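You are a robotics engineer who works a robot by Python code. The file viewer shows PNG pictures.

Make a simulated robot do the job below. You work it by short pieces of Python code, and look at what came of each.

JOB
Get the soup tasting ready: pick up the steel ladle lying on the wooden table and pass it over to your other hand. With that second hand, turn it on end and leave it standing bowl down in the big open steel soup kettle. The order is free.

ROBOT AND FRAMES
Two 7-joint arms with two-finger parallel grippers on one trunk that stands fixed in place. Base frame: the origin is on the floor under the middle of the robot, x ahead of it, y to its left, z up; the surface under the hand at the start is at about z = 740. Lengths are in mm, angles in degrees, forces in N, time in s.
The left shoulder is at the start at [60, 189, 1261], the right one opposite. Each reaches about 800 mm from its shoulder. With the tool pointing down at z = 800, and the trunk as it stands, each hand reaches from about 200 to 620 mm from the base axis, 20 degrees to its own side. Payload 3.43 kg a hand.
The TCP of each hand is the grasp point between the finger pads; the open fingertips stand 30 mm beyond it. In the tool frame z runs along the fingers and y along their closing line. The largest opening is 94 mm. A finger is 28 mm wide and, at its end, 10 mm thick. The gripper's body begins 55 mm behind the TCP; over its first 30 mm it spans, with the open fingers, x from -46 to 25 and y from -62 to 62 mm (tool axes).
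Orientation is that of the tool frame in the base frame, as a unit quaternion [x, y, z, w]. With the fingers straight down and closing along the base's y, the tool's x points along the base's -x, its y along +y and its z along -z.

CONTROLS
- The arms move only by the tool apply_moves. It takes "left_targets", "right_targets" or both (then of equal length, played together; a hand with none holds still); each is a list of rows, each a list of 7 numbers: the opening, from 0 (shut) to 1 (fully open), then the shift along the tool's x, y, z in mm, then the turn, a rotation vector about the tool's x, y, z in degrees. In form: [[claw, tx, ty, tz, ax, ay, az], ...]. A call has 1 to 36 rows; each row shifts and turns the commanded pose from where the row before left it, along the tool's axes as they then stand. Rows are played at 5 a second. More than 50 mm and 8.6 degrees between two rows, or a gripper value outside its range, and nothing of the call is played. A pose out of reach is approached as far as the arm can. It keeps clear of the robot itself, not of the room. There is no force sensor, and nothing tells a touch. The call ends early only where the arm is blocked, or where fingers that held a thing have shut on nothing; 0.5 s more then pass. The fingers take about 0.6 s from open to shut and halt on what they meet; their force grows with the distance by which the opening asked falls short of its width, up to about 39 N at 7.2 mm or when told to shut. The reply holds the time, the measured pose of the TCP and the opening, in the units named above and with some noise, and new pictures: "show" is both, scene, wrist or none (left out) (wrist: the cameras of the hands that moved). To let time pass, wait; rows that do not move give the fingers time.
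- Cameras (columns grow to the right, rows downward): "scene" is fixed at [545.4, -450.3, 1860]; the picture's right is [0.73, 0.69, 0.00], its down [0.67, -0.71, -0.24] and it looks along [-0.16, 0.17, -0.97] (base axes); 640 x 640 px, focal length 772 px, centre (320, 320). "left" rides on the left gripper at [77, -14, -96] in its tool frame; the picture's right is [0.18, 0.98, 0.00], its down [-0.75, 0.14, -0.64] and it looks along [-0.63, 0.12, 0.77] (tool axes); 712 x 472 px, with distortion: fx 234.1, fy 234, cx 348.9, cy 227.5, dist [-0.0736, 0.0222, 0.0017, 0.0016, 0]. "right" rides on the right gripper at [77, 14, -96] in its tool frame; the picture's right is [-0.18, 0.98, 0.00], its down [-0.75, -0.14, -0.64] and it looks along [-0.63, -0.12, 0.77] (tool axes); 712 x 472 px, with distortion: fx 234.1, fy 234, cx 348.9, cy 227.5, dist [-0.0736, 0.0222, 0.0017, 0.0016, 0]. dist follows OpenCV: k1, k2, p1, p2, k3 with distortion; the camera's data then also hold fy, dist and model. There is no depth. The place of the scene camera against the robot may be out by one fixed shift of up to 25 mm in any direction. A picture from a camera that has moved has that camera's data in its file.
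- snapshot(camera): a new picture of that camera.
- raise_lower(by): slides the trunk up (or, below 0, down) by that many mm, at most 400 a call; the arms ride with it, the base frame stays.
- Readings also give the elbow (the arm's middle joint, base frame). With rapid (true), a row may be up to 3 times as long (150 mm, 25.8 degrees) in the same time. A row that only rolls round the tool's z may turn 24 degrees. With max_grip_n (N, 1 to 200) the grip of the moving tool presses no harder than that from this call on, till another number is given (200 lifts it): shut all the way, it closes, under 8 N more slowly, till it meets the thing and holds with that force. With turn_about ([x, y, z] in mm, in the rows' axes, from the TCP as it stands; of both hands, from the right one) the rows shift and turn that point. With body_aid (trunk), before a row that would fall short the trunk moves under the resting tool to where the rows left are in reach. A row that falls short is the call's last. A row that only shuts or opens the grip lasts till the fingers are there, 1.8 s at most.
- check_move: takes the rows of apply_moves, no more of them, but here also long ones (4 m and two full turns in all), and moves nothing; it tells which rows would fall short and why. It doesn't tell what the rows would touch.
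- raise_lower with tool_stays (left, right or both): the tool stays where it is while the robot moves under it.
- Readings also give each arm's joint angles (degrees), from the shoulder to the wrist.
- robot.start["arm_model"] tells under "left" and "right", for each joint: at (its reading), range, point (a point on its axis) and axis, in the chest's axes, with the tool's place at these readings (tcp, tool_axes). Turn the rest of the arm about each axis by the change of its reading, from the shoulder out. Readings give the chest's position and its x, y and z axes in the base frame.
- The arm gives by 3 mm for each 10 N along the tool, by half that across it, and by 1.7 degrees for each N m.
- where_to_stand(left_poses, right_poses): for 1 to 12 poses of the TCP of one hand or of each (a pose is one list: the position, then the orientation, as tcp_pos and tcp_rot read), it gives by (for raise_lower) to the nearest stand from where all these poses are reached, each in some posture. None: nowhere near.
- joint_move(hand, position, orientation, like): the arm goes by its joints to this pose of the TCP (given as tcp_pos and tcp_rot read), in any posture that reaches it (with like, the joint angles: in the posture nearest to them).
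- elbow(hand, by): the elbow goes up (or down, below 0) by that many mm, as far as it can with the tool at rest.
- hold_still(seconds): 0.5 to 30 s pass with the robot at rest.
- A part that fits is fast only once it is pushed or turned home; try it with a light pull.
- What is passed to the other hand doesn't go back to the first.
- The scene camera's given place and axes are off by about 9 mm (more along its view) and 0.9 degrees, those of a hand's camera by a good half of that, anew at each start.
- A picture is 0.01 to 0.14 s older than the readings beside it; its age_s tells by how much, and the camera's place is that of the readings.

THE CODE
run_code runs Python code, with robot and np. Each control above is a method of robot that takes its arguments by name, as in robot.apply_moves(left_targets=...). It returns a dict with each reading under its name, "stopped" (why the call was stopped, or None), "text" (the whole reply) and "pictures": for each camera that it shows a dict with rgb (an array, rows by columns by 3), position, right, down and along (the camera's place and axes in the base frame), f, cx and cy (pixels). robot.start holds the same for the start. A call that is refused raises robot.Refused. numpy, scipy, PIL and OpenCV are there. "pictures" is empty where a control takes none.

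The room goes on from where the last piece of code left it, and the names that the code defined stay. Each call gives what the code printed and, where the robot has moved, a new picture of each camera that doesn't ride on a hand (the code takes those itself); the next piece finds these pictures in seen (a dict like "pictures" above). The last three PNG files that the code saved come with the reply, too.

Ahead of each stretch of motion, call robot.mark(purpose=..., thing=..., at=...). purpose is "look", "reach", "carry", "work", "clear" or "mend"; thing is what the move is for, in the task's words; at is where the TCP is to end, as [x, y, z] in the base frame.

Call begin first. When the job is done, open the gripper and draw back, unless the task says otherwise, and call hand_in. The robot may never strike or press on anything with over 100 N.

Request:
begin()

```text
The code runs in /workdir/runs/start0.
time_s: 0.0
left_tcp_pos: [407.9, 276.5, 1113.6]
left_tcp_rot: [0.0, 1.0, 0.0, -0.001]
left_gripper_width: 94.2
left_joint angles: [14.3, 17.2, 19.7, 107.0, 0.0, 36.0, -14.3]
left_elbow: [223.2, 229.2, 1520.6]
right_tcp_pos: [313.5, -335.5, 1097.3]
right_tcp_rot: [0.0, 1.0, 0.0, -0.001]
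right_gripper_width: 94.2
right_joint angles: [30.3, 1.7, 36.1, 113.2, 0.0, 29.0, -30.3]
right_elbow: [171.5, -256.6, 1523.6]
trunk travel left (down, up): [-833.0, 157.0]
chest position: [0.6, -0.6, 1259.8]
chest axes: [[1.0, 0.0, -0.0012], [0.0, 1.0, 0.0001], [0.0012, -0.0001, 1.0]]
at 0 s; pictures: scene
```

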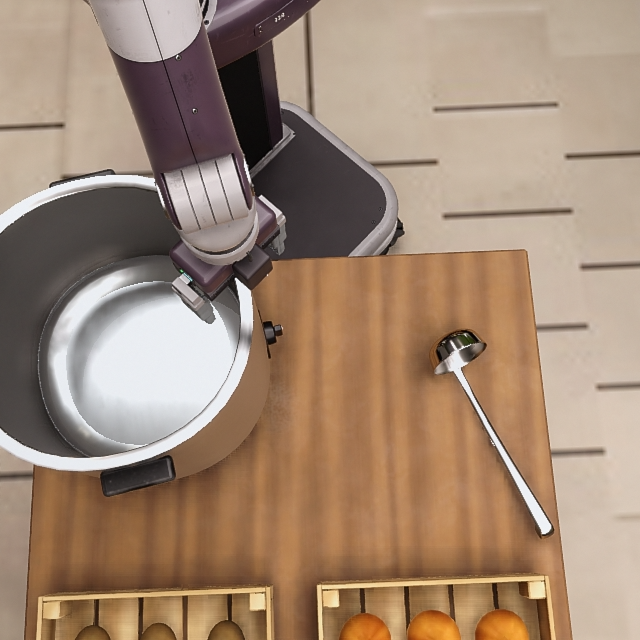

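```python
import json
from PIL import Image
print({k:v for k,v in robot.start.items() if k not in('pictures','text')})
P={}
for c in ['scene','left','right']:
    r=robot.snapshot(camera=c)
    p=r['pictures'][c]; P[c]=p
    print(c,{k:v for k,v in p.items() if k!='rgb'})
    im=Image.fromarray(p['rgb']); im=im.resize((im.width*2,im.height*2),Image.LANCZOS); im.save(c+'0.png')
```

```text
{'stopped': None, 'time_s': 0.0, 'left_tcp_pos': [407.9, 276.5, 1113.6], 'left_tcp_rot': [0.0, 1.0, 0.0, -0.001], 'left_gripper_width': 94.2, 'left_joint angles': [14.3, 17.2, 19.7, 107.0, 0.0, 36.0, -14.3], 'left_elbow': [223.2, 229.2, 1520.6], 'right_tcp_pos': [313.5, -335.5, 1097.3], 'right_tcp_rot': [0.0, 1.0, 0.0, -0.001], 'right_gripper_width': 94.2, 'right_joint angles': [30.3, 1.7, 36.1, 113.2, 0.0, 29.0, -30.3], 'right_elbow': [171.5, -256.6, 1523.6], 'trunk travel left (down, up)': [-833.0, 157.0], 'chest position': [0.6, -0.6, 1259.8], 'chest axes': [[1.0, 0.0, -0.0012], [0.0, 1.0, 0.0001], [0.0012, -0.0001, 1.0]], 'arm_model': {'left': {'at': [14.32, 17.25, 19.73, 107.03, 0.0, 35.98, -14.32], 'range': [[-129.0, 129.0], [-18.0, 155.0], [-26.0, 95.0], [2.0, 147.0], [-164.0, 164.0], [-115.0, 55.0], [-172.0, 172.0]], 'point': [[58.6, 189.0, -99.6], [58.5, 189.0, 0.4], [104.0, 200.7, 152.1], [223.2, 231.2, 258.2], [299.7, 250.7, 208.6], [404.6, 277.4, 59.9], [404.7, 277.4, -10.1]], 'axis': [[-0.0012, 0.0001, 1.0], [-0.2474, 0.9689, -0.0004], [-0.2474, 0.9689, -0.0004], [-0.2474, 0.9689, -0.0004], [-0.5703, -0.1453, 0.8085], [-0.2474, 0.9689, -0.0004], [-0.0012, 0.0001, 1.0]], 'slides': [False, False, False, False, False, False, False], 'tcp': [404.9, 277.4, -145.1], 'tool_axes': [[-1.0, 0.0, -0.0012], [0.0, 1.0, -0.0001], [0.0012, -0.0001, -1.0]]}, 'right': {'at': [30.26, 1.74,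 36.08, 113.18, -0.01, 28.99, -30.26], 'range': [[-129.0, 129.0], [-18.0, 155.0], [-26.0, 95.0], [2.0, 147.0], [-164.0, 164.0], [-115.0, 55.0], [-172.0, 172.0]], 'point': [[58.6, -188.7, -99.5], [58.5, -188.7, 0.5], [62.5, -191.1, 159.2], [170.2, -253.9, 263.4], [232.7, -290.4, 204.6], [309.8, -335.3, 43.8], [309.9, -335.3, -26.2]], 'axis': [[0.0012, -0.0001, -1.0], [0.504, 0.8637, 0.0005], [0.504, 0.8637, 0.0005], [0.504, 0.8637, 0.0005], [0.4196, -0.2443, -0.8742], [0.5039, 0.8638, 0.0004], [0.0011, -0.0002, -1.0]], 'slides': [False, False, False, False, False, False, False], 'tcp': [310.0, -335.3, -161.2], 'tool_axes': [[-1.0, 0.0, -0.0011], [0.0, 1.0, -0.0002], [0.0011, -0.0002, -1.0]]}}}
scene {'position': array([ 545.4, -450.3, 1860. ]), 'right': array([0.7276, 0.686 , 0.    ]), 'down': array([ 0.6663, -0.7068, -0.2379]), 'along': array([-0.1632,  0.1731, -0.9713]), 'f': 771.6, 'cx': 320.0, 'cy': 320.0, 'age_s': 0.015}
left {'position': array([ 331.5,  263.8, 1210.4]), 'right': array([-1.860e-01,  9.825e-01, -6.000e-04]), 'down': array([0.7543, 0.1432, 0.6408]), 'along': array([ 0.6297,  0.1187, -0.7678]), 'f': 234.1, 'cx': 348.9, 'cy': 227.5, 'fy': 234.0, 'dist': array([-0.0736,  0.0222,  0.0017,  0.0016,  0.    ]), 'model': 'radial', 'age_s': 0.027}
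right {'position': array([ 236.4, -321.2, 1193.6]), 'right': array([0.1833, 0.983 , 0.0011]), 'down': array([ 0.7542, -0.1414,  0.6412]), 'along': array([ 0.6306, -0.1167, -0.7673]), 'f': 234.1, 'cx': 348.9, 'cy': 227.5, 'fy': 234.0, 'dist': array([-0.0736,  0.0222,  0.0017,  0.0016,  0.    ]), 'model': 'radial', 'age_s': 0.035}
at 0 s; pictures: scene0.png, left0.png, right0.png
```

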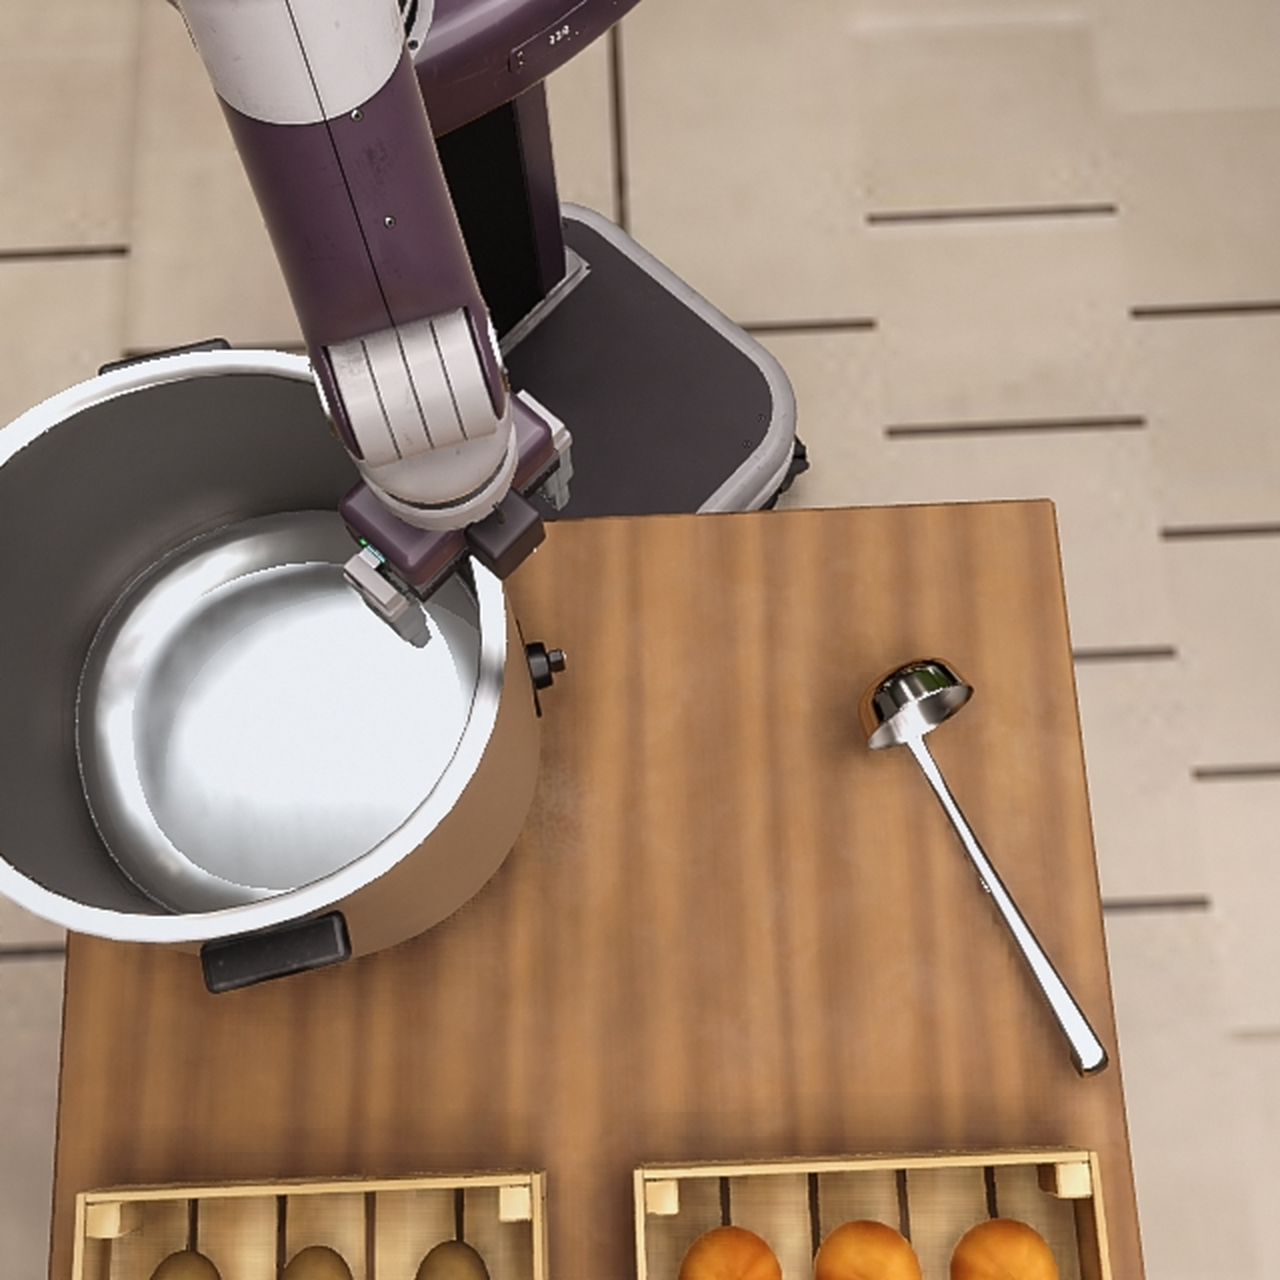

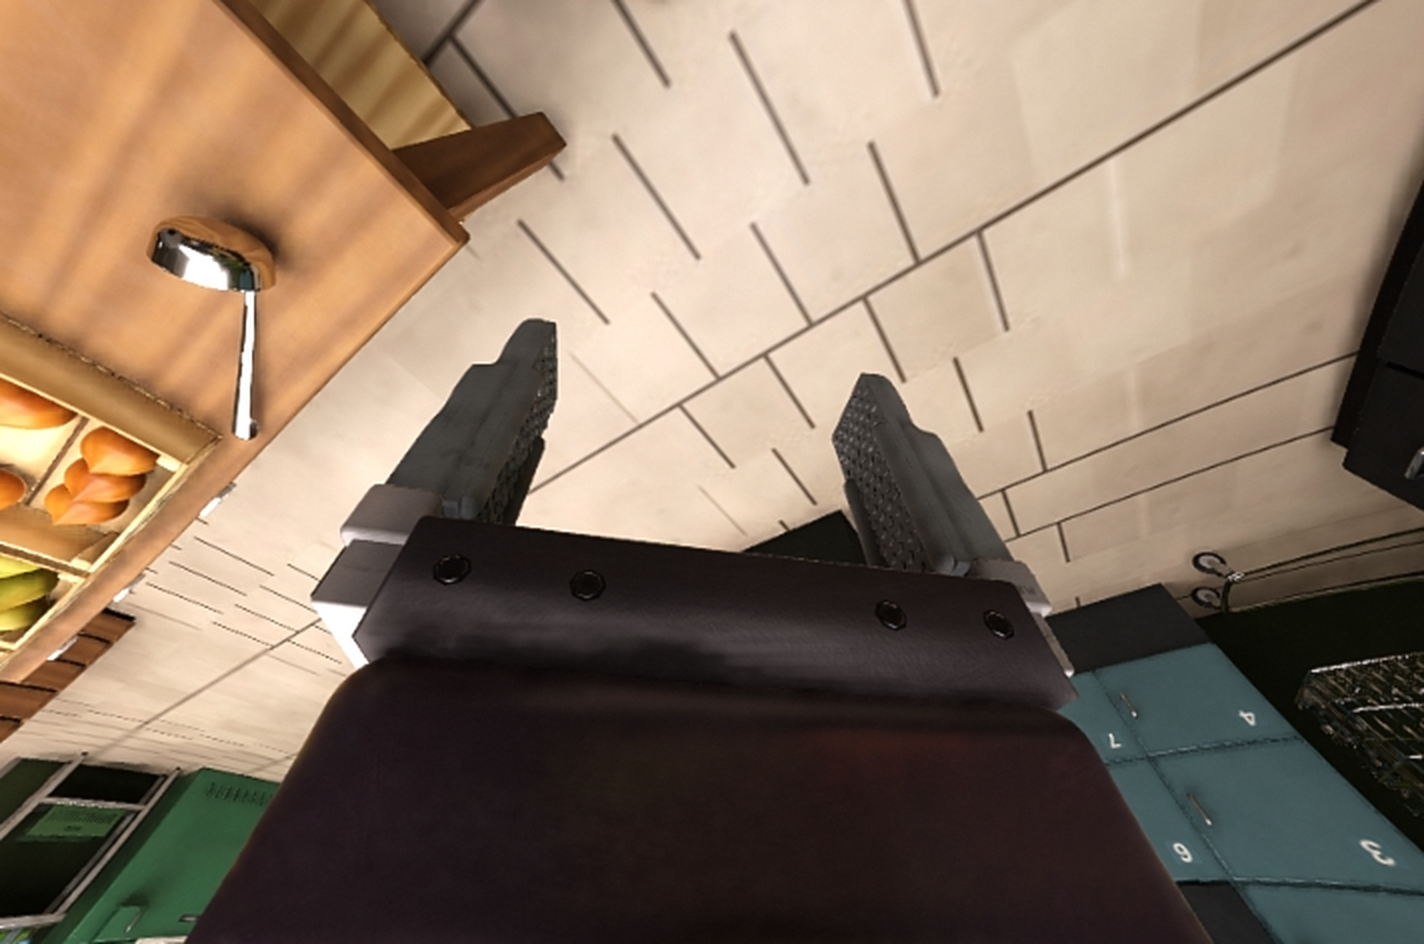

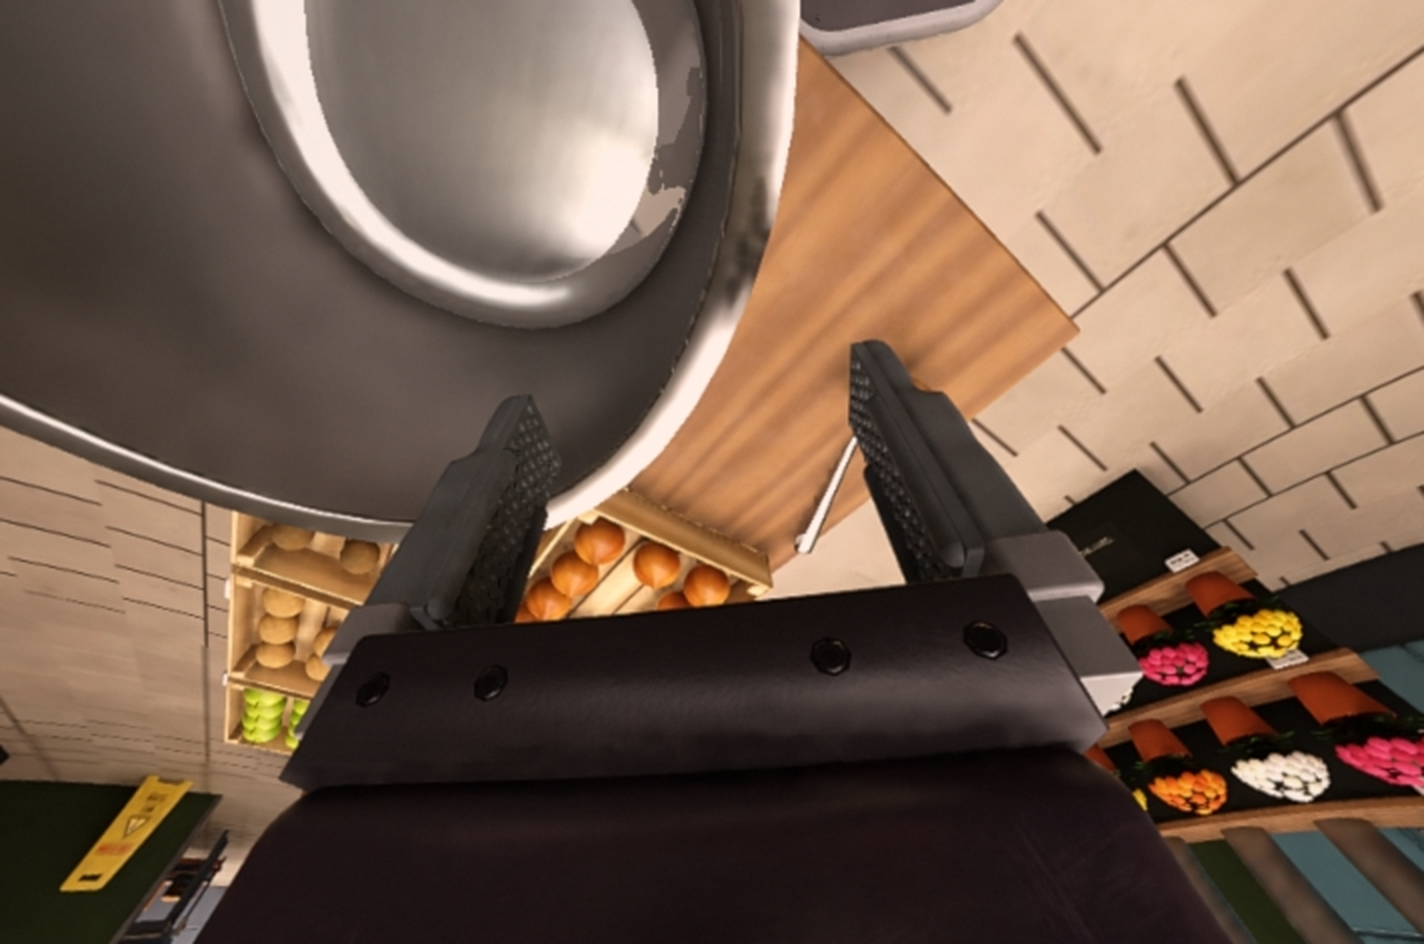

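```python
import cv2
from scipy.spatial.transform import Rotation as Rot
def ray(p,u,v):
    if 'dist' in p:
        K=np.array([[p['f'],0,p['cx']],[0,p['fy'],p['cy']],[0,0,1]])
        xy=cv2.undistortPointsIter(np.array([[[u,v]]],float),K,np.array(p['dist']),None,None,(3,100,1e-9))[0,0]
    else: xy=[(u-p['cx'])/p['f'],(v-p['cy'])/p['f']]
    d=np.array(p['along'])+xy[0]*np.array(p['right'])+xy[1]*np.array(p['down'])
    return np.array(p['position'],float),d/np.linalg.norm(d)
def proj(p,X):
    X=np.atleast_2d(X)-p['position']
    x=X@p['right']/(X@p['along']); y=X@p['down']/(X@p['along'])
    if 'dist' in p:
        k1,k2,p1,p2,k3=p['dist']; r2=x*x+y*y; s=1+k1*r2+k2*r2**2+k3*r2**3
        x,y=x*s+2*p1*x*y+p2*(r2+2*x*x), y*s+p1*(r2+2*y*y)+2*p2*x*y
    return np.stack([p['cx']+p['f']*x,p['cy']+p.get('fy',p['f'])*y],1)
def tri(*obs):
    A=np.zeros((3,3));b=np.zeros(3);rs=[ray(*o) for o in obs]
    for o,d in rs:
        M=np.eye(3)-np.outer(d,d);A+=M;b+=M@o
    X=np.linalg.solve(A,b)
    return X.round(1),[round(float(np.linalg.norm(np.cross(X-o,d))),1) for o,d in rs]
def onz(p,u,v,z):
    o,d=ray(p,u,v);return (o+d*(z-o[2])/d[2]).round(1)
def crop(p,box,s,name):
    im=Image.fromarray(p['rgb']).crop(box); im=im.resize((im.width*s,im.height*s),Image.BICUBIC); im.save(name)
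S,L,R=P['scene'],P['left'],P['right']
print('corner',tri((S,526,250),(L,234,118.5),(R,539.5,163)))
print('corner LR',tri((L,234,118.5),(R,539.5,163)))
print('end',tri((S,546,535),(L,122.5,218),(R,401.5,276)))
print('junction',tri((S,456,370),(L,125,146)))
crop(S,(410,310,580,550),5,'a.png');crop(L,(55,90,175,235),8,'b.png');crop(R,(370,180,470,300),8,'c.png')
```

```text
corner (array([508.1,  55.1, 718.9]), [2.0, 11.8, 10.0])
corner LR (array([506.4,  55. , 720.5]), [10.8, 10.8])
end (array([ 798. , -264.1,  751.8]), [3.0, 9.9, 11.3])
junction (array([ 565.3, -166.5,  752.1]), [11.8, 11.8])
at 0 s; pictures: a.png, b.png, c.png
```

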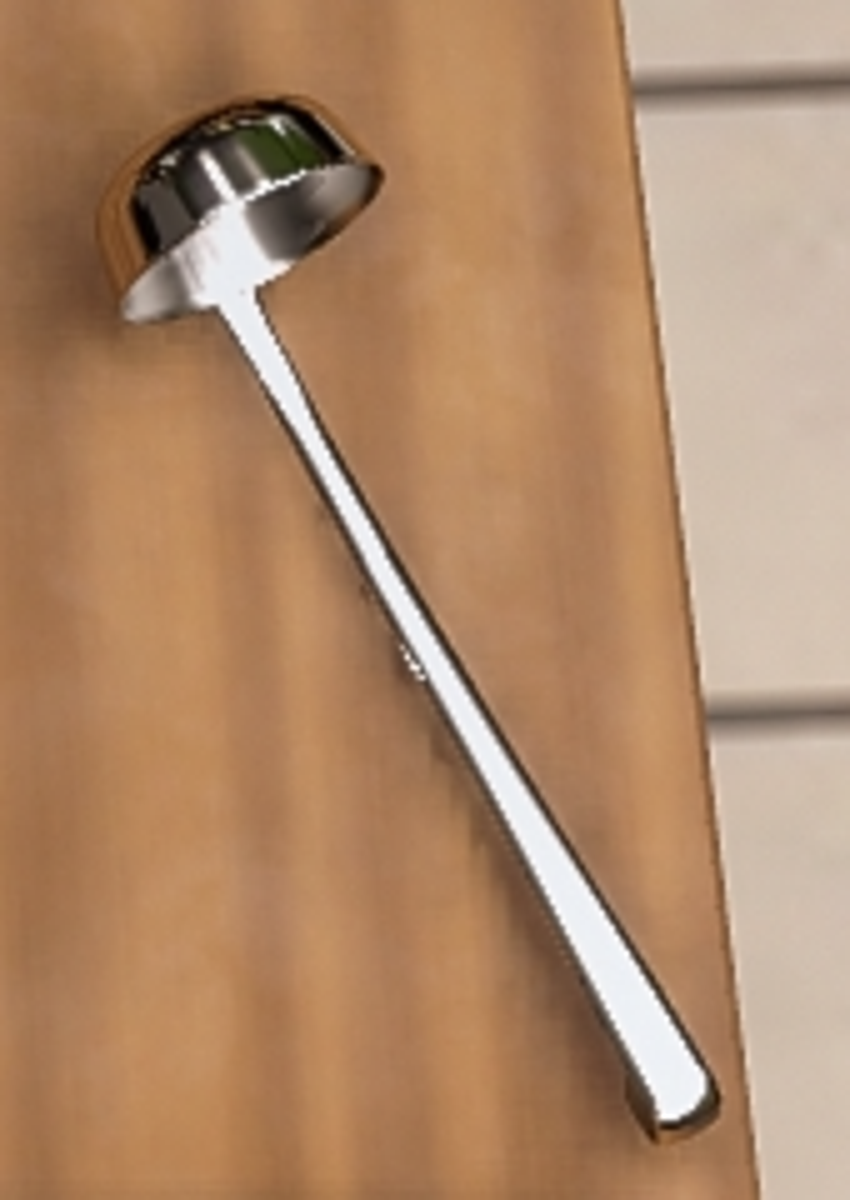

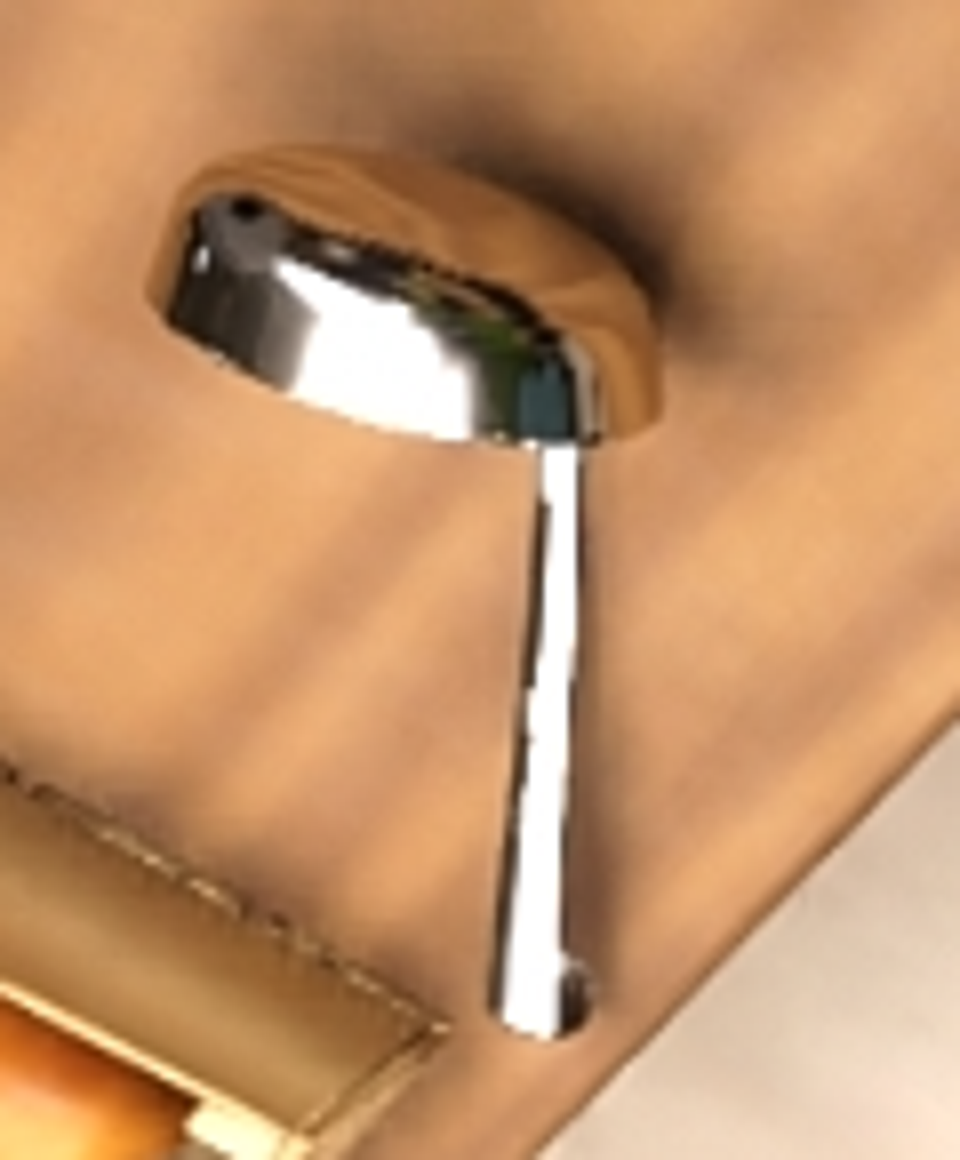

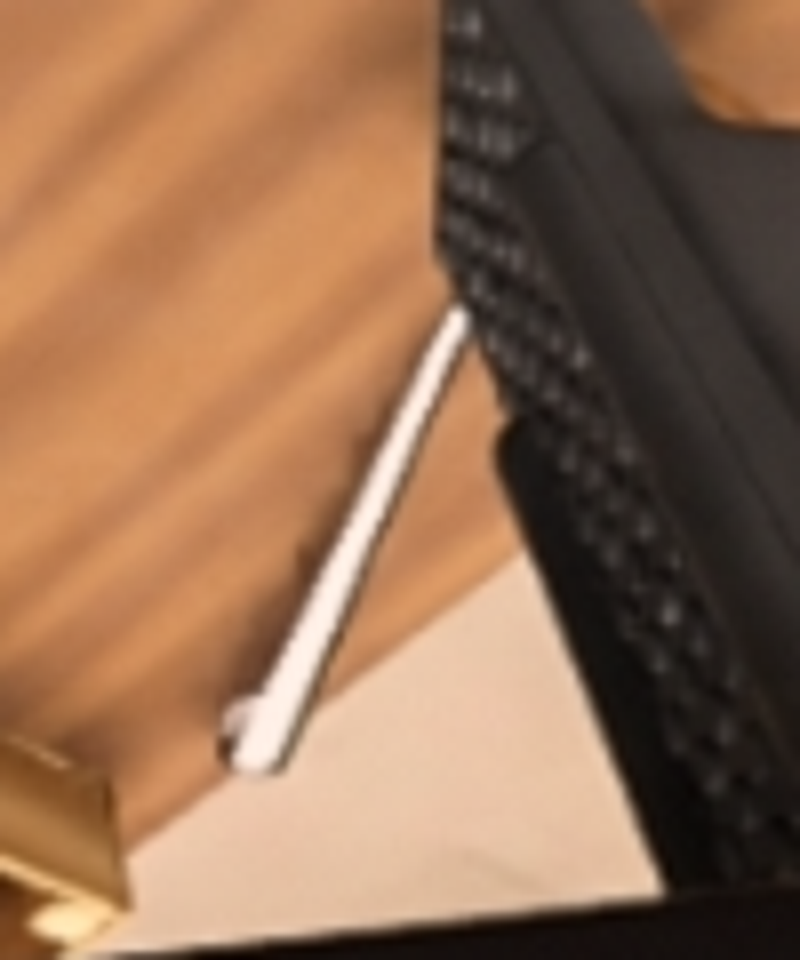

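```python
Lf=[(521,221),(607,322),(615,135),(698,257),(734,34),(806,183),(655,293),(754,224),(871,144),(563,179),(668,85),(936,95),(903,381),(957,358),(980,430),(812,426),(733,466),(774,450),(816,505),(1031,411),(1007,330)]
Rf=[(1019,37),(1098,151),(1180,80),(1040,214),(1213,314),(1289,271),(1325,337),(1063,349),(1103,391),(1159,358),(1200,410),(1260,379),(949,111),(1378,209),(1088,427),(1131,470),(1016,455),(1153,443)]
Sf=[(868,218),(1116,208),(1131,314),(888,432),(1144,421),(1162,532),(875,324),(1174,652),(1194,774),(1208,903)]
for n,p,F in(('L',L,Lf),('R',R,Rf),('S',S,Sf)):
    for f in F: print(n,f,onz(p,f[0]/2-.25,f[1]/2-.25,0)[:2])
for c,p in(('left',L),('right',R)):
    t=np.array(robot.start[c+'_tcp_pos']);Rm=Rot.from_quat(robot.start[c+'_tcp_rot']).as_matrix()
    pts=np.array([[sx*14,sy*47.1,30] for sy in(-1,1) for sx in(1,-1)])
    print(c,(proj(p,pts@Rm.T+t)*2).round(0))
crop(L,(220,140,480,290),5,'a.png');crop(R,(220,150,480,300),5,'b.png');crop(S,(130,150,320,360),6,'c.png')
```

```text
L (521, 221) [ 675.4 -110.2]
L (607, 322) [901.8 115.9]
L (615, 135) [457.6 100.1]
L (698, 257) [685.2 328.9]
L (734, 34) [241.4 316.5]
L (806, 183) [471.6 541.8]
L (655, 293) [797.4 234.9]
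L (754, 224) [582.5 447. ]
L (871, 144) [366.9 658.5]
L (563, 179) [565.6 -10.8]
L (668, 85) [347.7 200.8]
L (936, 95) [253.7 757.8]
L (903, 381) [ 921.7 1001. ]
L (957, 358) [ 817.4 1123.7]
L (980, 430) [1042.8 1339.9]
L (812, 426) [1134.7  786.4]
L (733, 466) [1348.1  576.6]
L (774, 450) [1253.5  694.7]
L (816, 505) [1477.6  924. ]
L (1031, 411) [ 940.6 1463.7]
L (1007, 330) [ 706.9 1219.6]
R (1019, 37) [274.3 313.3]
R (1098, 151) [506.4 536.2]
R (1180, 80) [404.1 655.3]
R (1040, 214) [623.1 440.6]
R (1213, 314) [972.1 994.7]
R (1289, 271) [ 878.6 1123.3]
R (1325, 337) [1106.  1341.1]
R (1063, 349) [1014.8  604.6]
R (1103, 391) [1189.2  777. ]
R (1159, 358) [1094.8  905. ]
R (1200, 410) [1322.8 1125.7]
R (1260, 379) [1228.2 1249.6]
R (949, 111) [376.2 193.7]
R (1378, 209) [ 758.4 1216.2]
R (1088, 427) [1330.4  777.7]
R (1131, 470) [1565.4 1005.9]
R (1016, 455) [1413.2  563.8]
R (1153, 443) [1444.5 1031.5]
S (868, 218) [ 56.1 509.8]
S (1116, 208) [286.9 747.5]
S (1131, 314) [398.2 641.7]
S (888, 432) [275.  299.5]
S (1144, 421) [504.6 536.7]
S (1162, 532) [615.2 435.5]
S (875, 324) [163.7 401.2]
S (1174, 652) [723.7 323.8]
S (1194, 774) [836.8 221. ]
S (1208, 903) [945.6 110.7]
left [[540. 319.]
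 [542. 399.]
 [850. 372.]
 [819. 442.]]
right [[540. 376.]
 [572. 445.]
 [850. 323.]
 [848. 403.]]
at 0 s; pictures: a.png, b.png, c.png
```

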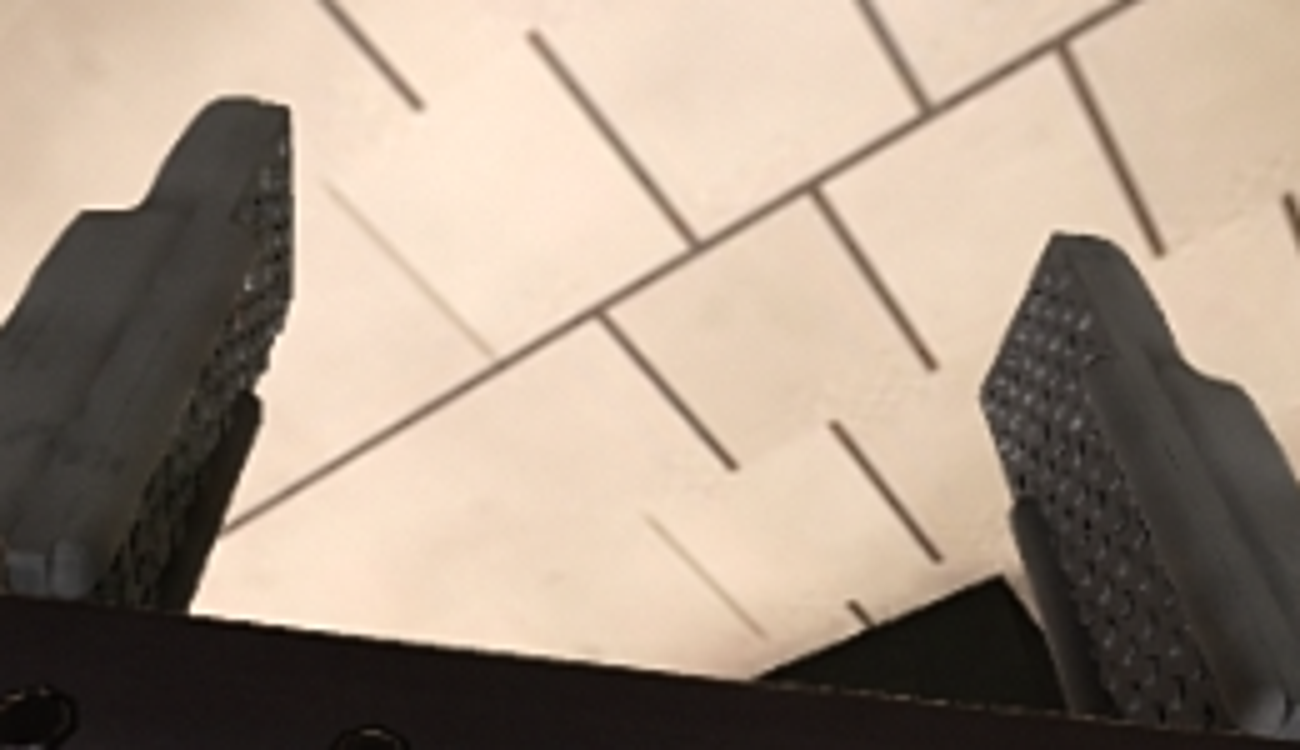

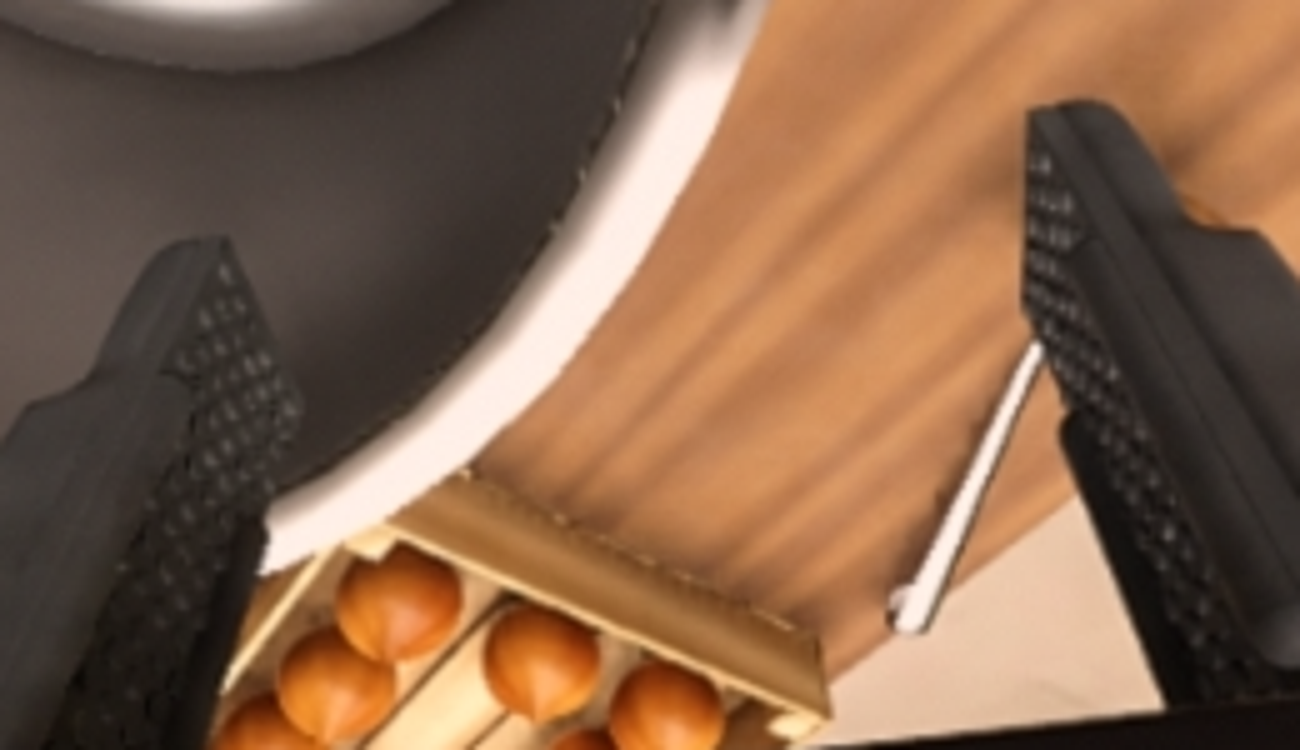

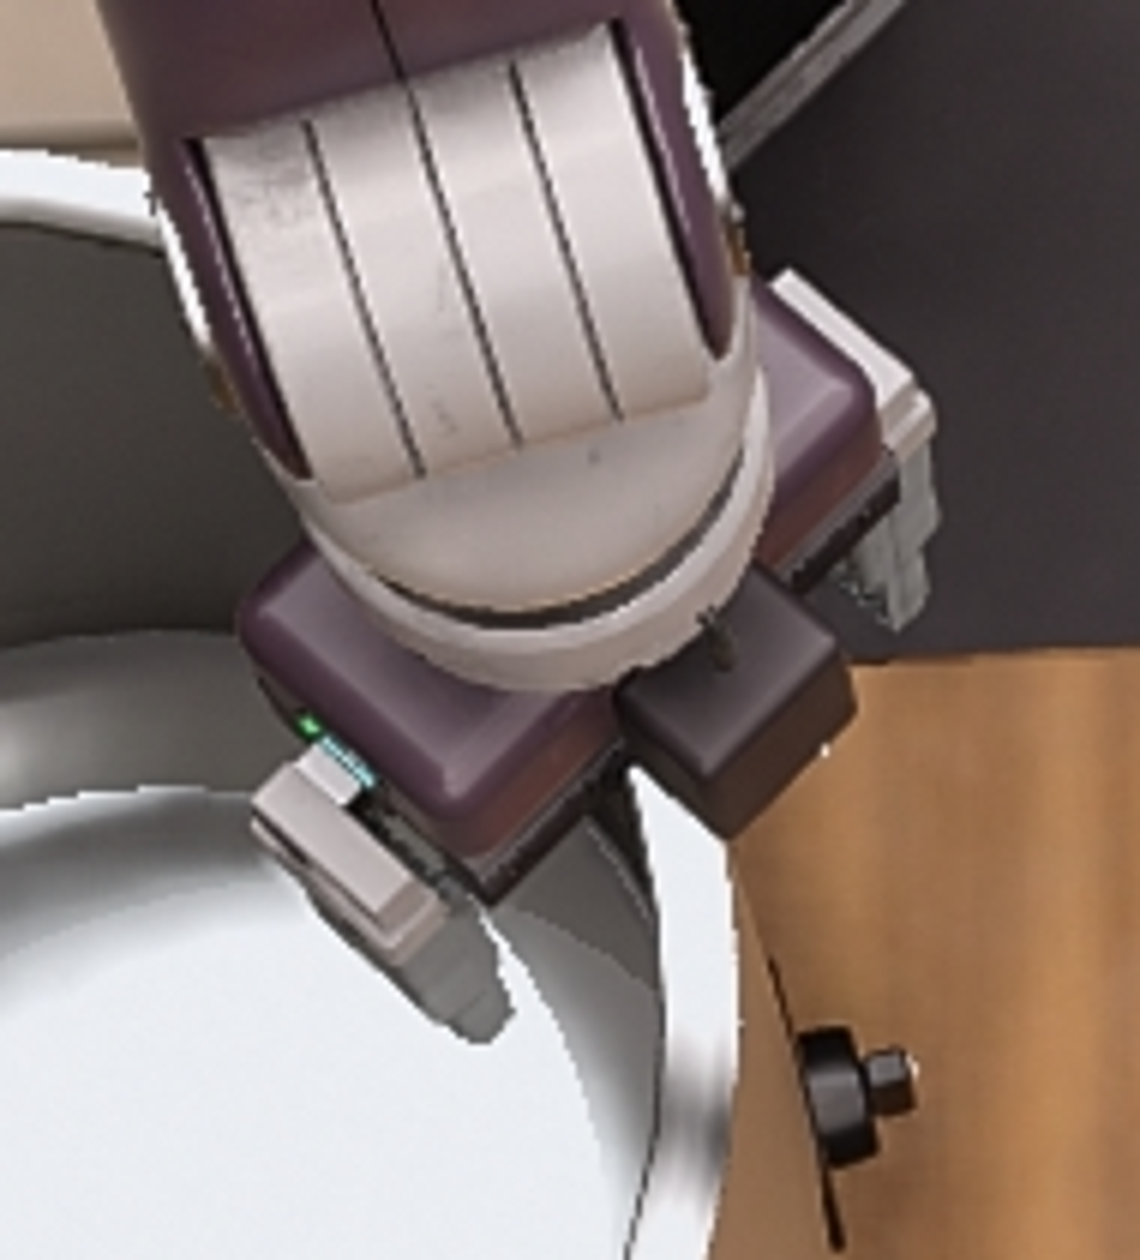

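```python
from scipy.optimize import least_squares
def pose(r,h): return np.array(r[h+'_tcp_pos'],float),Rot.from_quat(r[h+'_tcp_rot']).as_matrix()
views={'S':('scene',S,None),'L':('left',L,pose(robot.start,'left')),'R':('right',R,pose(robot.start,'right'))}
# nominal mounts
MOUNT={}
for h,s in(('left',1),('right',-1)):
    al=np.array([-0.630,0.118*s,0.7675]);ri=np.array([0.1845*s,0.9828,0]);al/=np.linalg.norm(al);ri-=al*(ri@al);ri/=np.linalg.norm(ri)
    MOUNT[h]=(np.array([77,-14.3*s,-96.3]),np.stack([ri,np.cross(al,ri),al],1))
CI={'scene':0,'left':1,'right':2}
def fix(cam,p,tp,c):
    c=c[6*CI[cam]:6*CI[cam]+6];q=dict(p)
    if cam=='scene':
        A=np.stack([p['right'],p['down'],p['along']],1);q['position']=p['position']+c[:3]
    else:
        t,Rm=tp;A=Rm@MOUNT[cam][1];q['position']=t+Rm@(MOUNT[cam][0]+c[:3])
    A=A@Rot.from_rotvec(c[3:],degrees=True).as_matrix()
    q['right'],q['down'],q['along']=A.T
    return q
h2=lambda a,b:(a/2,b/2)
floor=[{'L':h2(607,322),'S':h2(1208,903)},{'L':h2(698,257),'S':h2(1174,652)},{'L':h2(734,34),'R':h2(1019,37),'S':h2(888,432)},
{'L':h2(806,183),'R':h2(1098,151),'S':h2(1144,421)},{'L':h2(655,293),'S':h2(1194,774)},{'L':h2(754,224),'R':h2(1040,214),'S':h2(1162,532)},
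{'L':h2(871,144),'R':h2(1180,80),'S':h2(1131,314)},{'L':h2(668,85),'R':h2(949,111)},{'L':h2(936,95),'S':h2(1116,208)},{'L':h2(903,381),'R':h2(1213,314)},
{'L':h2(957,358),'R':h2(1289,271)},{'L':h2(980,430),'R':h2(1325,337)},{'L':h2(812,426),'R':h2(1103,391)},{'L':h2(733,466),'R':h2(1016,455)},{'L':h2(1007,330),'R':h2(1378,209)}]
free={'corner':{'S':h2(1054,499),'L':h2(469,237),'R':h2(1080,326)},
'crateTop':{'S':h2(1097,1151),'L':(55+448/8,90+1028/8),'R':(220+830/5,150+718/5)},
'crateTop2':{'S':h2(635,1166),'R':(220+345/5,150+520/5)}}
del free['crateTop2']
toolpts=[('L','L',(14,-47.1,30),(278,161.2)),('L','L',(-14,-47.1,30),(278.8,199.6)),('L','L',(14,47.1,30),(431,186.4)),('L','L',(-14,47.1,30),(416,219.6)),
('R','R',(14,-47.1,30),(265.6,197.2)),('R','R',(-14,-47.1,30),(280.8,231.6)),('R','R',(14,47.1,30),(425.6,171.6)),('R','R',(-14,47.1,30),(424.4,210.6)),
('S','R',(-14,47.1,30),(279.2,255.3)),('S','R',(-14,-47.1,30),(215.5,319.2))]
screws={'L':[h2(451,569),h2(587,585),h2(891,615),h2(998,624)],'R':[h2(372,689),h2(490,682),h2(830,656),h2(985,639)]}
def BA():
    nf=len(floor);names=list(free)
    x0=np.concatenate([np.zeros(18),[-20,-58,25,45]]+[onz(views[list(f)[0]][1],*list(f.values())[0],0)[:2] for f in floor]+[tri(*[(views[k][1],*uv) for k,uv in free[n].items()])[0] for n in names])
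    def res(x):
        V={k:fix(*v,x[:18]) for k,v in views.items()};o=[x[:18]/np.array([12,12,15,.6,.6,.6]+[3,3,3,.35,.35,.35]*2)]
        for i,f in enumerate(floor):
            for k,uv in f.items(): o.append((proj(V[k],np.r_[x[22+2*i:24+2*i],0])[0]-uv)/.7)
        for i,n in enumerate(names):
            for k,uv in free[n].items(): o.append((proj(V[k],x[22+2*nf+3*i:25+2*nf+3*i])[0]-uv)/.7)
        for k,hk,pt,uv in toolpts:
            t,Rm=views[hk][2];o.append((proj(V[k],t+Rm@np.array(pt))[0]-uv)/1.0)
        for k in screws:
            t,Rm=views[k][2];pts=np.array([[x[18],y,x[19]] for y in(-x[21],-x[20],x[20],x[21])])
            o.append(((proj(V[k],pts@Rm.T+t)-screws[k])/.7).ravel())
        return np.concatenate(o)
    s=least_squares(res,x0,loss='soft_l1',f_scale=2)
    cov=np.linalg.inv(s.jac.T@s.jac);sd=np.sqrt(np.diag(cov))
    print('cal',s.x[:18].reshape(3,6).round(2),s.x[18:22].round(1),'rms',np.sqrt(np.mean(s.fun**2)).round(2),'max',abs(s.fun).max().round(1))
    for i,n in enumerate(names): print(n,s.x[22+2*nf+3*i:25+2*nf+3*i].round(1),sd[22+2*nf+3*i:25+2*nf+3*i].round(1))
    return s.x[:18]
CAL=BA()
V={k:fix(*v,CAL) for k,v in views.items()}
print('end',tri((V['S'],410+688/5,310+1115/5),(V['L'],55+530/8,90+1025/8),(V['R'],370+260/8,180+762/8)))
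for z in(740,745):print('junction',onz(V['S'],410+236/5,310+298/5,z))
print('rim sides',onz(V['S'],410+120/5,310+315/5,782),onz(V['S'],410+384/5,310+170/5,782),'top',onz(V['S'],410+232/5,310+203/5,823))
```

```text
cal [[ 5.730e+00 -7.750e+00 -2.013e+01  1.150e+00 -2.600e-01  7.500e-01]
 [ 1.410e+00 -1.950e+00 -1.110e+00 -7.700e-01 -4.300e-01 -2.000e-02]
 [ 1.130e+00  8.100e-01  7.380e+00  3.900e-01  4.700e-01 -5.300e-01]] [ 24.3 -62.4  21.3  38.8] rms 1.57 max 15.1
corner [501.   52.2 721.5] [2.2 1.5 1.9]
crateTop [ 812.6 -305.4  756.3] [3.3 2.1 3.5]
end (array([ 779.5, -261.3,  761.6]), [3.5, 4.1, 1.4])
junction [ 543.3 -168.8  740. ]
junction [ 543.3 -170.1  745. ]
rim sides [ 523.  -205.3  782. ] [ 550.6 -123.7  782. ] top [ 526.3 -171.3  823. ]
at 0 s; pictures: none, as the robot has not moved
```

```python
np.set_printoptions(suppress=True,linewidth=160)
for k,hk,pt,uv in toolpts:
    t,Rm=views[hk][2];print(k,pt,(proj(V[k],t+Rm@np.array(pt))[0]-uv).round(1))
for k in screws:
    t,Rm=views[k][2]
    for uv in screws[k]:
        o,d=ray(V[k],*uv);o=Rm.T@(o-t);d=Rm.T@d;print(k,(o+d*(24.3-o[0])/d[0]).round(1))
for n in free: print(n,tri(*[(V[k],*uv) for k,uv in free[n].items()]))
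for f in floor: print([ (k,onz(V[k],*uv,0)[:2]) for k,uv in f.items()])
def multi(items,name):
    ims=[]
    for p,c,hw,s in items:
        im=Image.fromarray(p['rgb']).crop((c[0]-hw,c[1]-hw,c[0]+hw,c[1]+hw));ims.append(np.array(im.resize((2*hw*s,2*hw*s),Image.BICUBIC)))
    Image.fromarray(np.hstack(ims)).save(name)
multi([(S,(526,250),20,10),(L,(234,118),20,10),(R,(539,163),20,10)],'a.png')
multi([(S,(548,576),20,10),(L,(111,218),20,10),(R,(386,290),20,10)],'b.png')
```

```text
L (14, -47.1, 30) [ 0.4 -1. ]
L (-14, -47.1, 30) [-0.1 -0. ]
L (14, 47.1, 30) [ 0.2 -0.4]
L (-14, 47.1, 30) [-0.7  0.6]
R (14, -47.1, 30) [-0.5 -0.6]
R (-14, -47.1, 30) [ 0.5 -0. ]
R (14, 47.1, 30) [-0.1 -0. ]
R (-14, 47.1, 30) [-0.2  1.3]
S (-14, 47.1, 30) [-0.3  0.4]
S (-14, -47.1, 30) [ 1.  -0.3]
L [ 24.3 -38.8 -62.7]
L [ 24.3 -21.3 -62.6]
L [ 24.3  21.4 -62.3]
L [ 24.3  38.9 -62.2]
R [ 24.3 -38.7 -62.5]
R [ 24.3 -21.3 -62.5]
R [ 24.3  21.3 -62.5]
R [ 24.3  38.8 -62.4]
corner (array([501. ,  52.3, 721.8]), [0.4, 2.1, 1.9])
crateTop (array([ 811.1, -307.5,  768.7]), [1.7, 20.2, 21.3])
[('L', array([919.6, 105.7])), ('S', array([918.5, 109. ]))]
[('L', array([701.6, 321.3])), ('S', array([702.3, 324.7]))]
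[('L', array([255.7, 311.1])), ('R', array([256.1, 312.7])), ('S', array([256. , 309.2]))]
[('L', array([487.7, 535.8])), ('R', array([484.2, 535.9])), ('S', array([487.4, 541.5]))]
[('L', array([814.4, 226.2])), ('S', array([812.7, 220.4]))]
[('L', array([598.6, 440.3])), ('R', array([600.9, 441.6])), ('S', array([596.1, 438.2]))]
[('L', array([383.5, 652.8])), ('R', array([381.4, 653.7])), ('S', array([382.5, 649. ]))]
[('L', array([361.4, 194.7])), ('R', array([358.9, 194.6]))]
[('L', array([270.8, 752.1])), ('S', array([272.4, 757.7]))]
[('L', array([944.1, 996.4])), ('R', array([939.6, 992.7]))]
[('L', array([ 839.2, 1119.2])), ('R', array([ 845.9, 1119.9]))]
[('L', array([1068.5, 1337.4])), ('R', array([1067.7, 1335.9]))]
[('L', array([1159.3,  780.7])), ('R', array([1155.4,  777.9]))]
[('L', array([1376.3,  568.7])), ('R', array([1377.4,  568.3]))]
[('L', array([ 728.2, 1214.8])), ('R', array([ 726.2, 1211.8]))]
at 0 s; pictures: a.png, b.png
```

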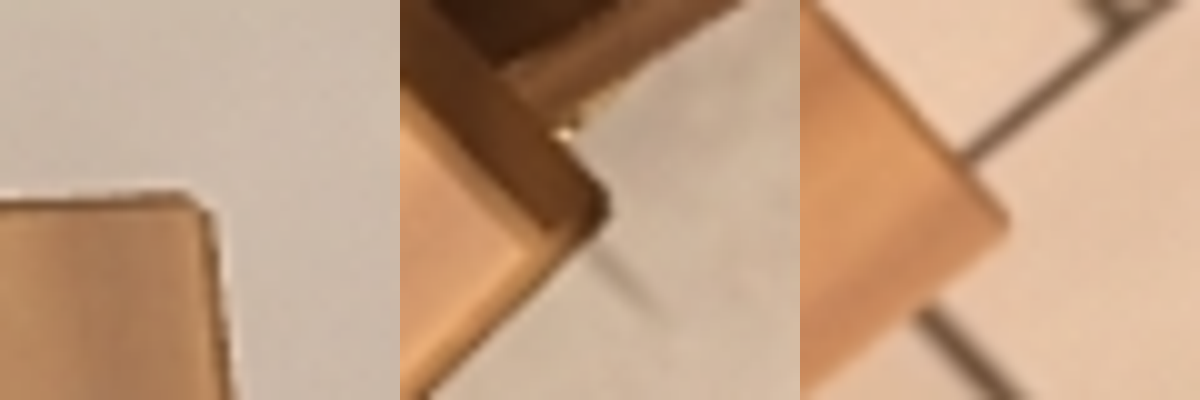

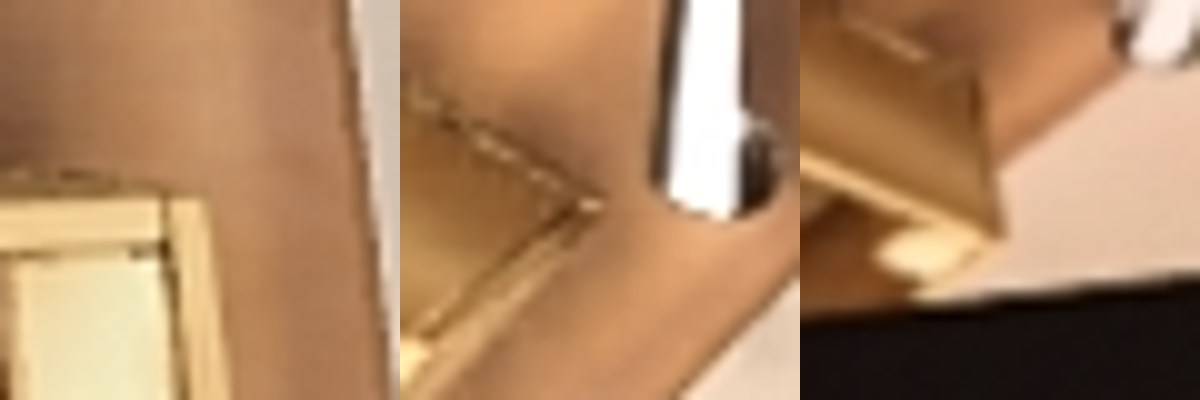

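```python
free={'corner':{'S':(526.8,250),'L':(229.8,121.4),'R':(540,165)},
'crateTop':{'S':h2(1097,1151),'R':(386.2,294)},
'crateBot':{'L':(111.5,218.5),'R':(383.8,277.5)}}
CAL=BA();V={k:fix(*v,CAL) for k,v in views.items()}
print('end',tri((V['S'],410+688/5,310+1115/5),(V['L'],55+530/8,90+1025/8),(V['R'],370+260/8,180+762/8)))
print('junction',onz(V['S'],410+236/5,310+298/5,743))
def circ(obs,z0):
    def res(x):
        return [np.linalg.norm((lambda o,d:(o+d*(x[2]-o[2])/d[2]))(*ray(V[k],u/2,v/2))[:2]-x[:2])-x[3] for k in obs for u,v in obs[k]]
    s=least_squares(res,[270,-480,z0,160]);return s.x.round(1),abs(s.fun).max().round(1)
print('rim outer',circ({'S':[(0,428),(100,374),(230,349),(300,356),(505,600),(504,690),(470,780),(400,868),(300,922),(170,942),(70,930),(0,893)],'R':[(799,20),(793,130),(770,240),(730,340),(670,440),(600,500),(400,541),(200,503),(0,425)]},1000))
print('rim inner',circ({'S':[(0,470),(100,405),(230,375),(300,379),(480,620),(470,720),(420,810),(340,872),(180,914),(80,902),(0,858)],'R':[(742,50),(738,170),(715,270),(680,360),(620,430),(400,520),(200,476),(0,392)]},1000))
print('floor outer',circ({'S':[(78,720),(100,640),(170,555),(290,511),(95,810),(150,890)],'R':[(222,10),(260,130),(330,230),(430,300),(540,327),(640,280),(700,170),(705,60)]},800))
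print('floor inner',circ({'S':[(135,730),(160,640),(220,585),(310,562),(160,820),(220,873),(280,890),(478,700),(450,630)],'R':[(305,20),(325,130),(390,220),(470,268),(545,281),(620,240),(657,130),(640,20)]},800))
crop(S,(0,160,310,510),4,'a.png')
```

```text
cal [[  5.25  -8.71 -20.19   1.17  -0.18   0.77]
 [  1.6   -1.88  -1.11  -0.81  -0.45   0.18]
 [  1.31   0.82   7.43   0.3    0.5   -0.48]] [ 24.3 -62.5  21.3  38.9] rms 0.63 max 2.5
corner [502.6  47.3 731.4] [2.1 1.5 1.8]
crateTop [ 801.8 -311.6  802.7] [3.7 1.9 3.8]
crateBot [ 808.6 -313.6  740.5] [3.9 2.5 3.1]
end (array([ 779.3, -261.3,  761.7]), [2.9, 2.4, 0.9])
junction [ 543.8 -169.2  743. ]
rim outer (array([ 223.5, -463.2, 1038. ,  167.3]), np.float64(3.1))
rim inner (array([ 223.8, -462.8, 1034.5,  152.8]), np.float64(4.2))
floor outer (array([ 225.6, -459.9,  829.6,  143.9]), np.float64(4.0))
floor inner (array([ 226.5, -459.3,  807.6,  115. ]), np.float64(6.8))
at 0 s; pictures: a.png
```

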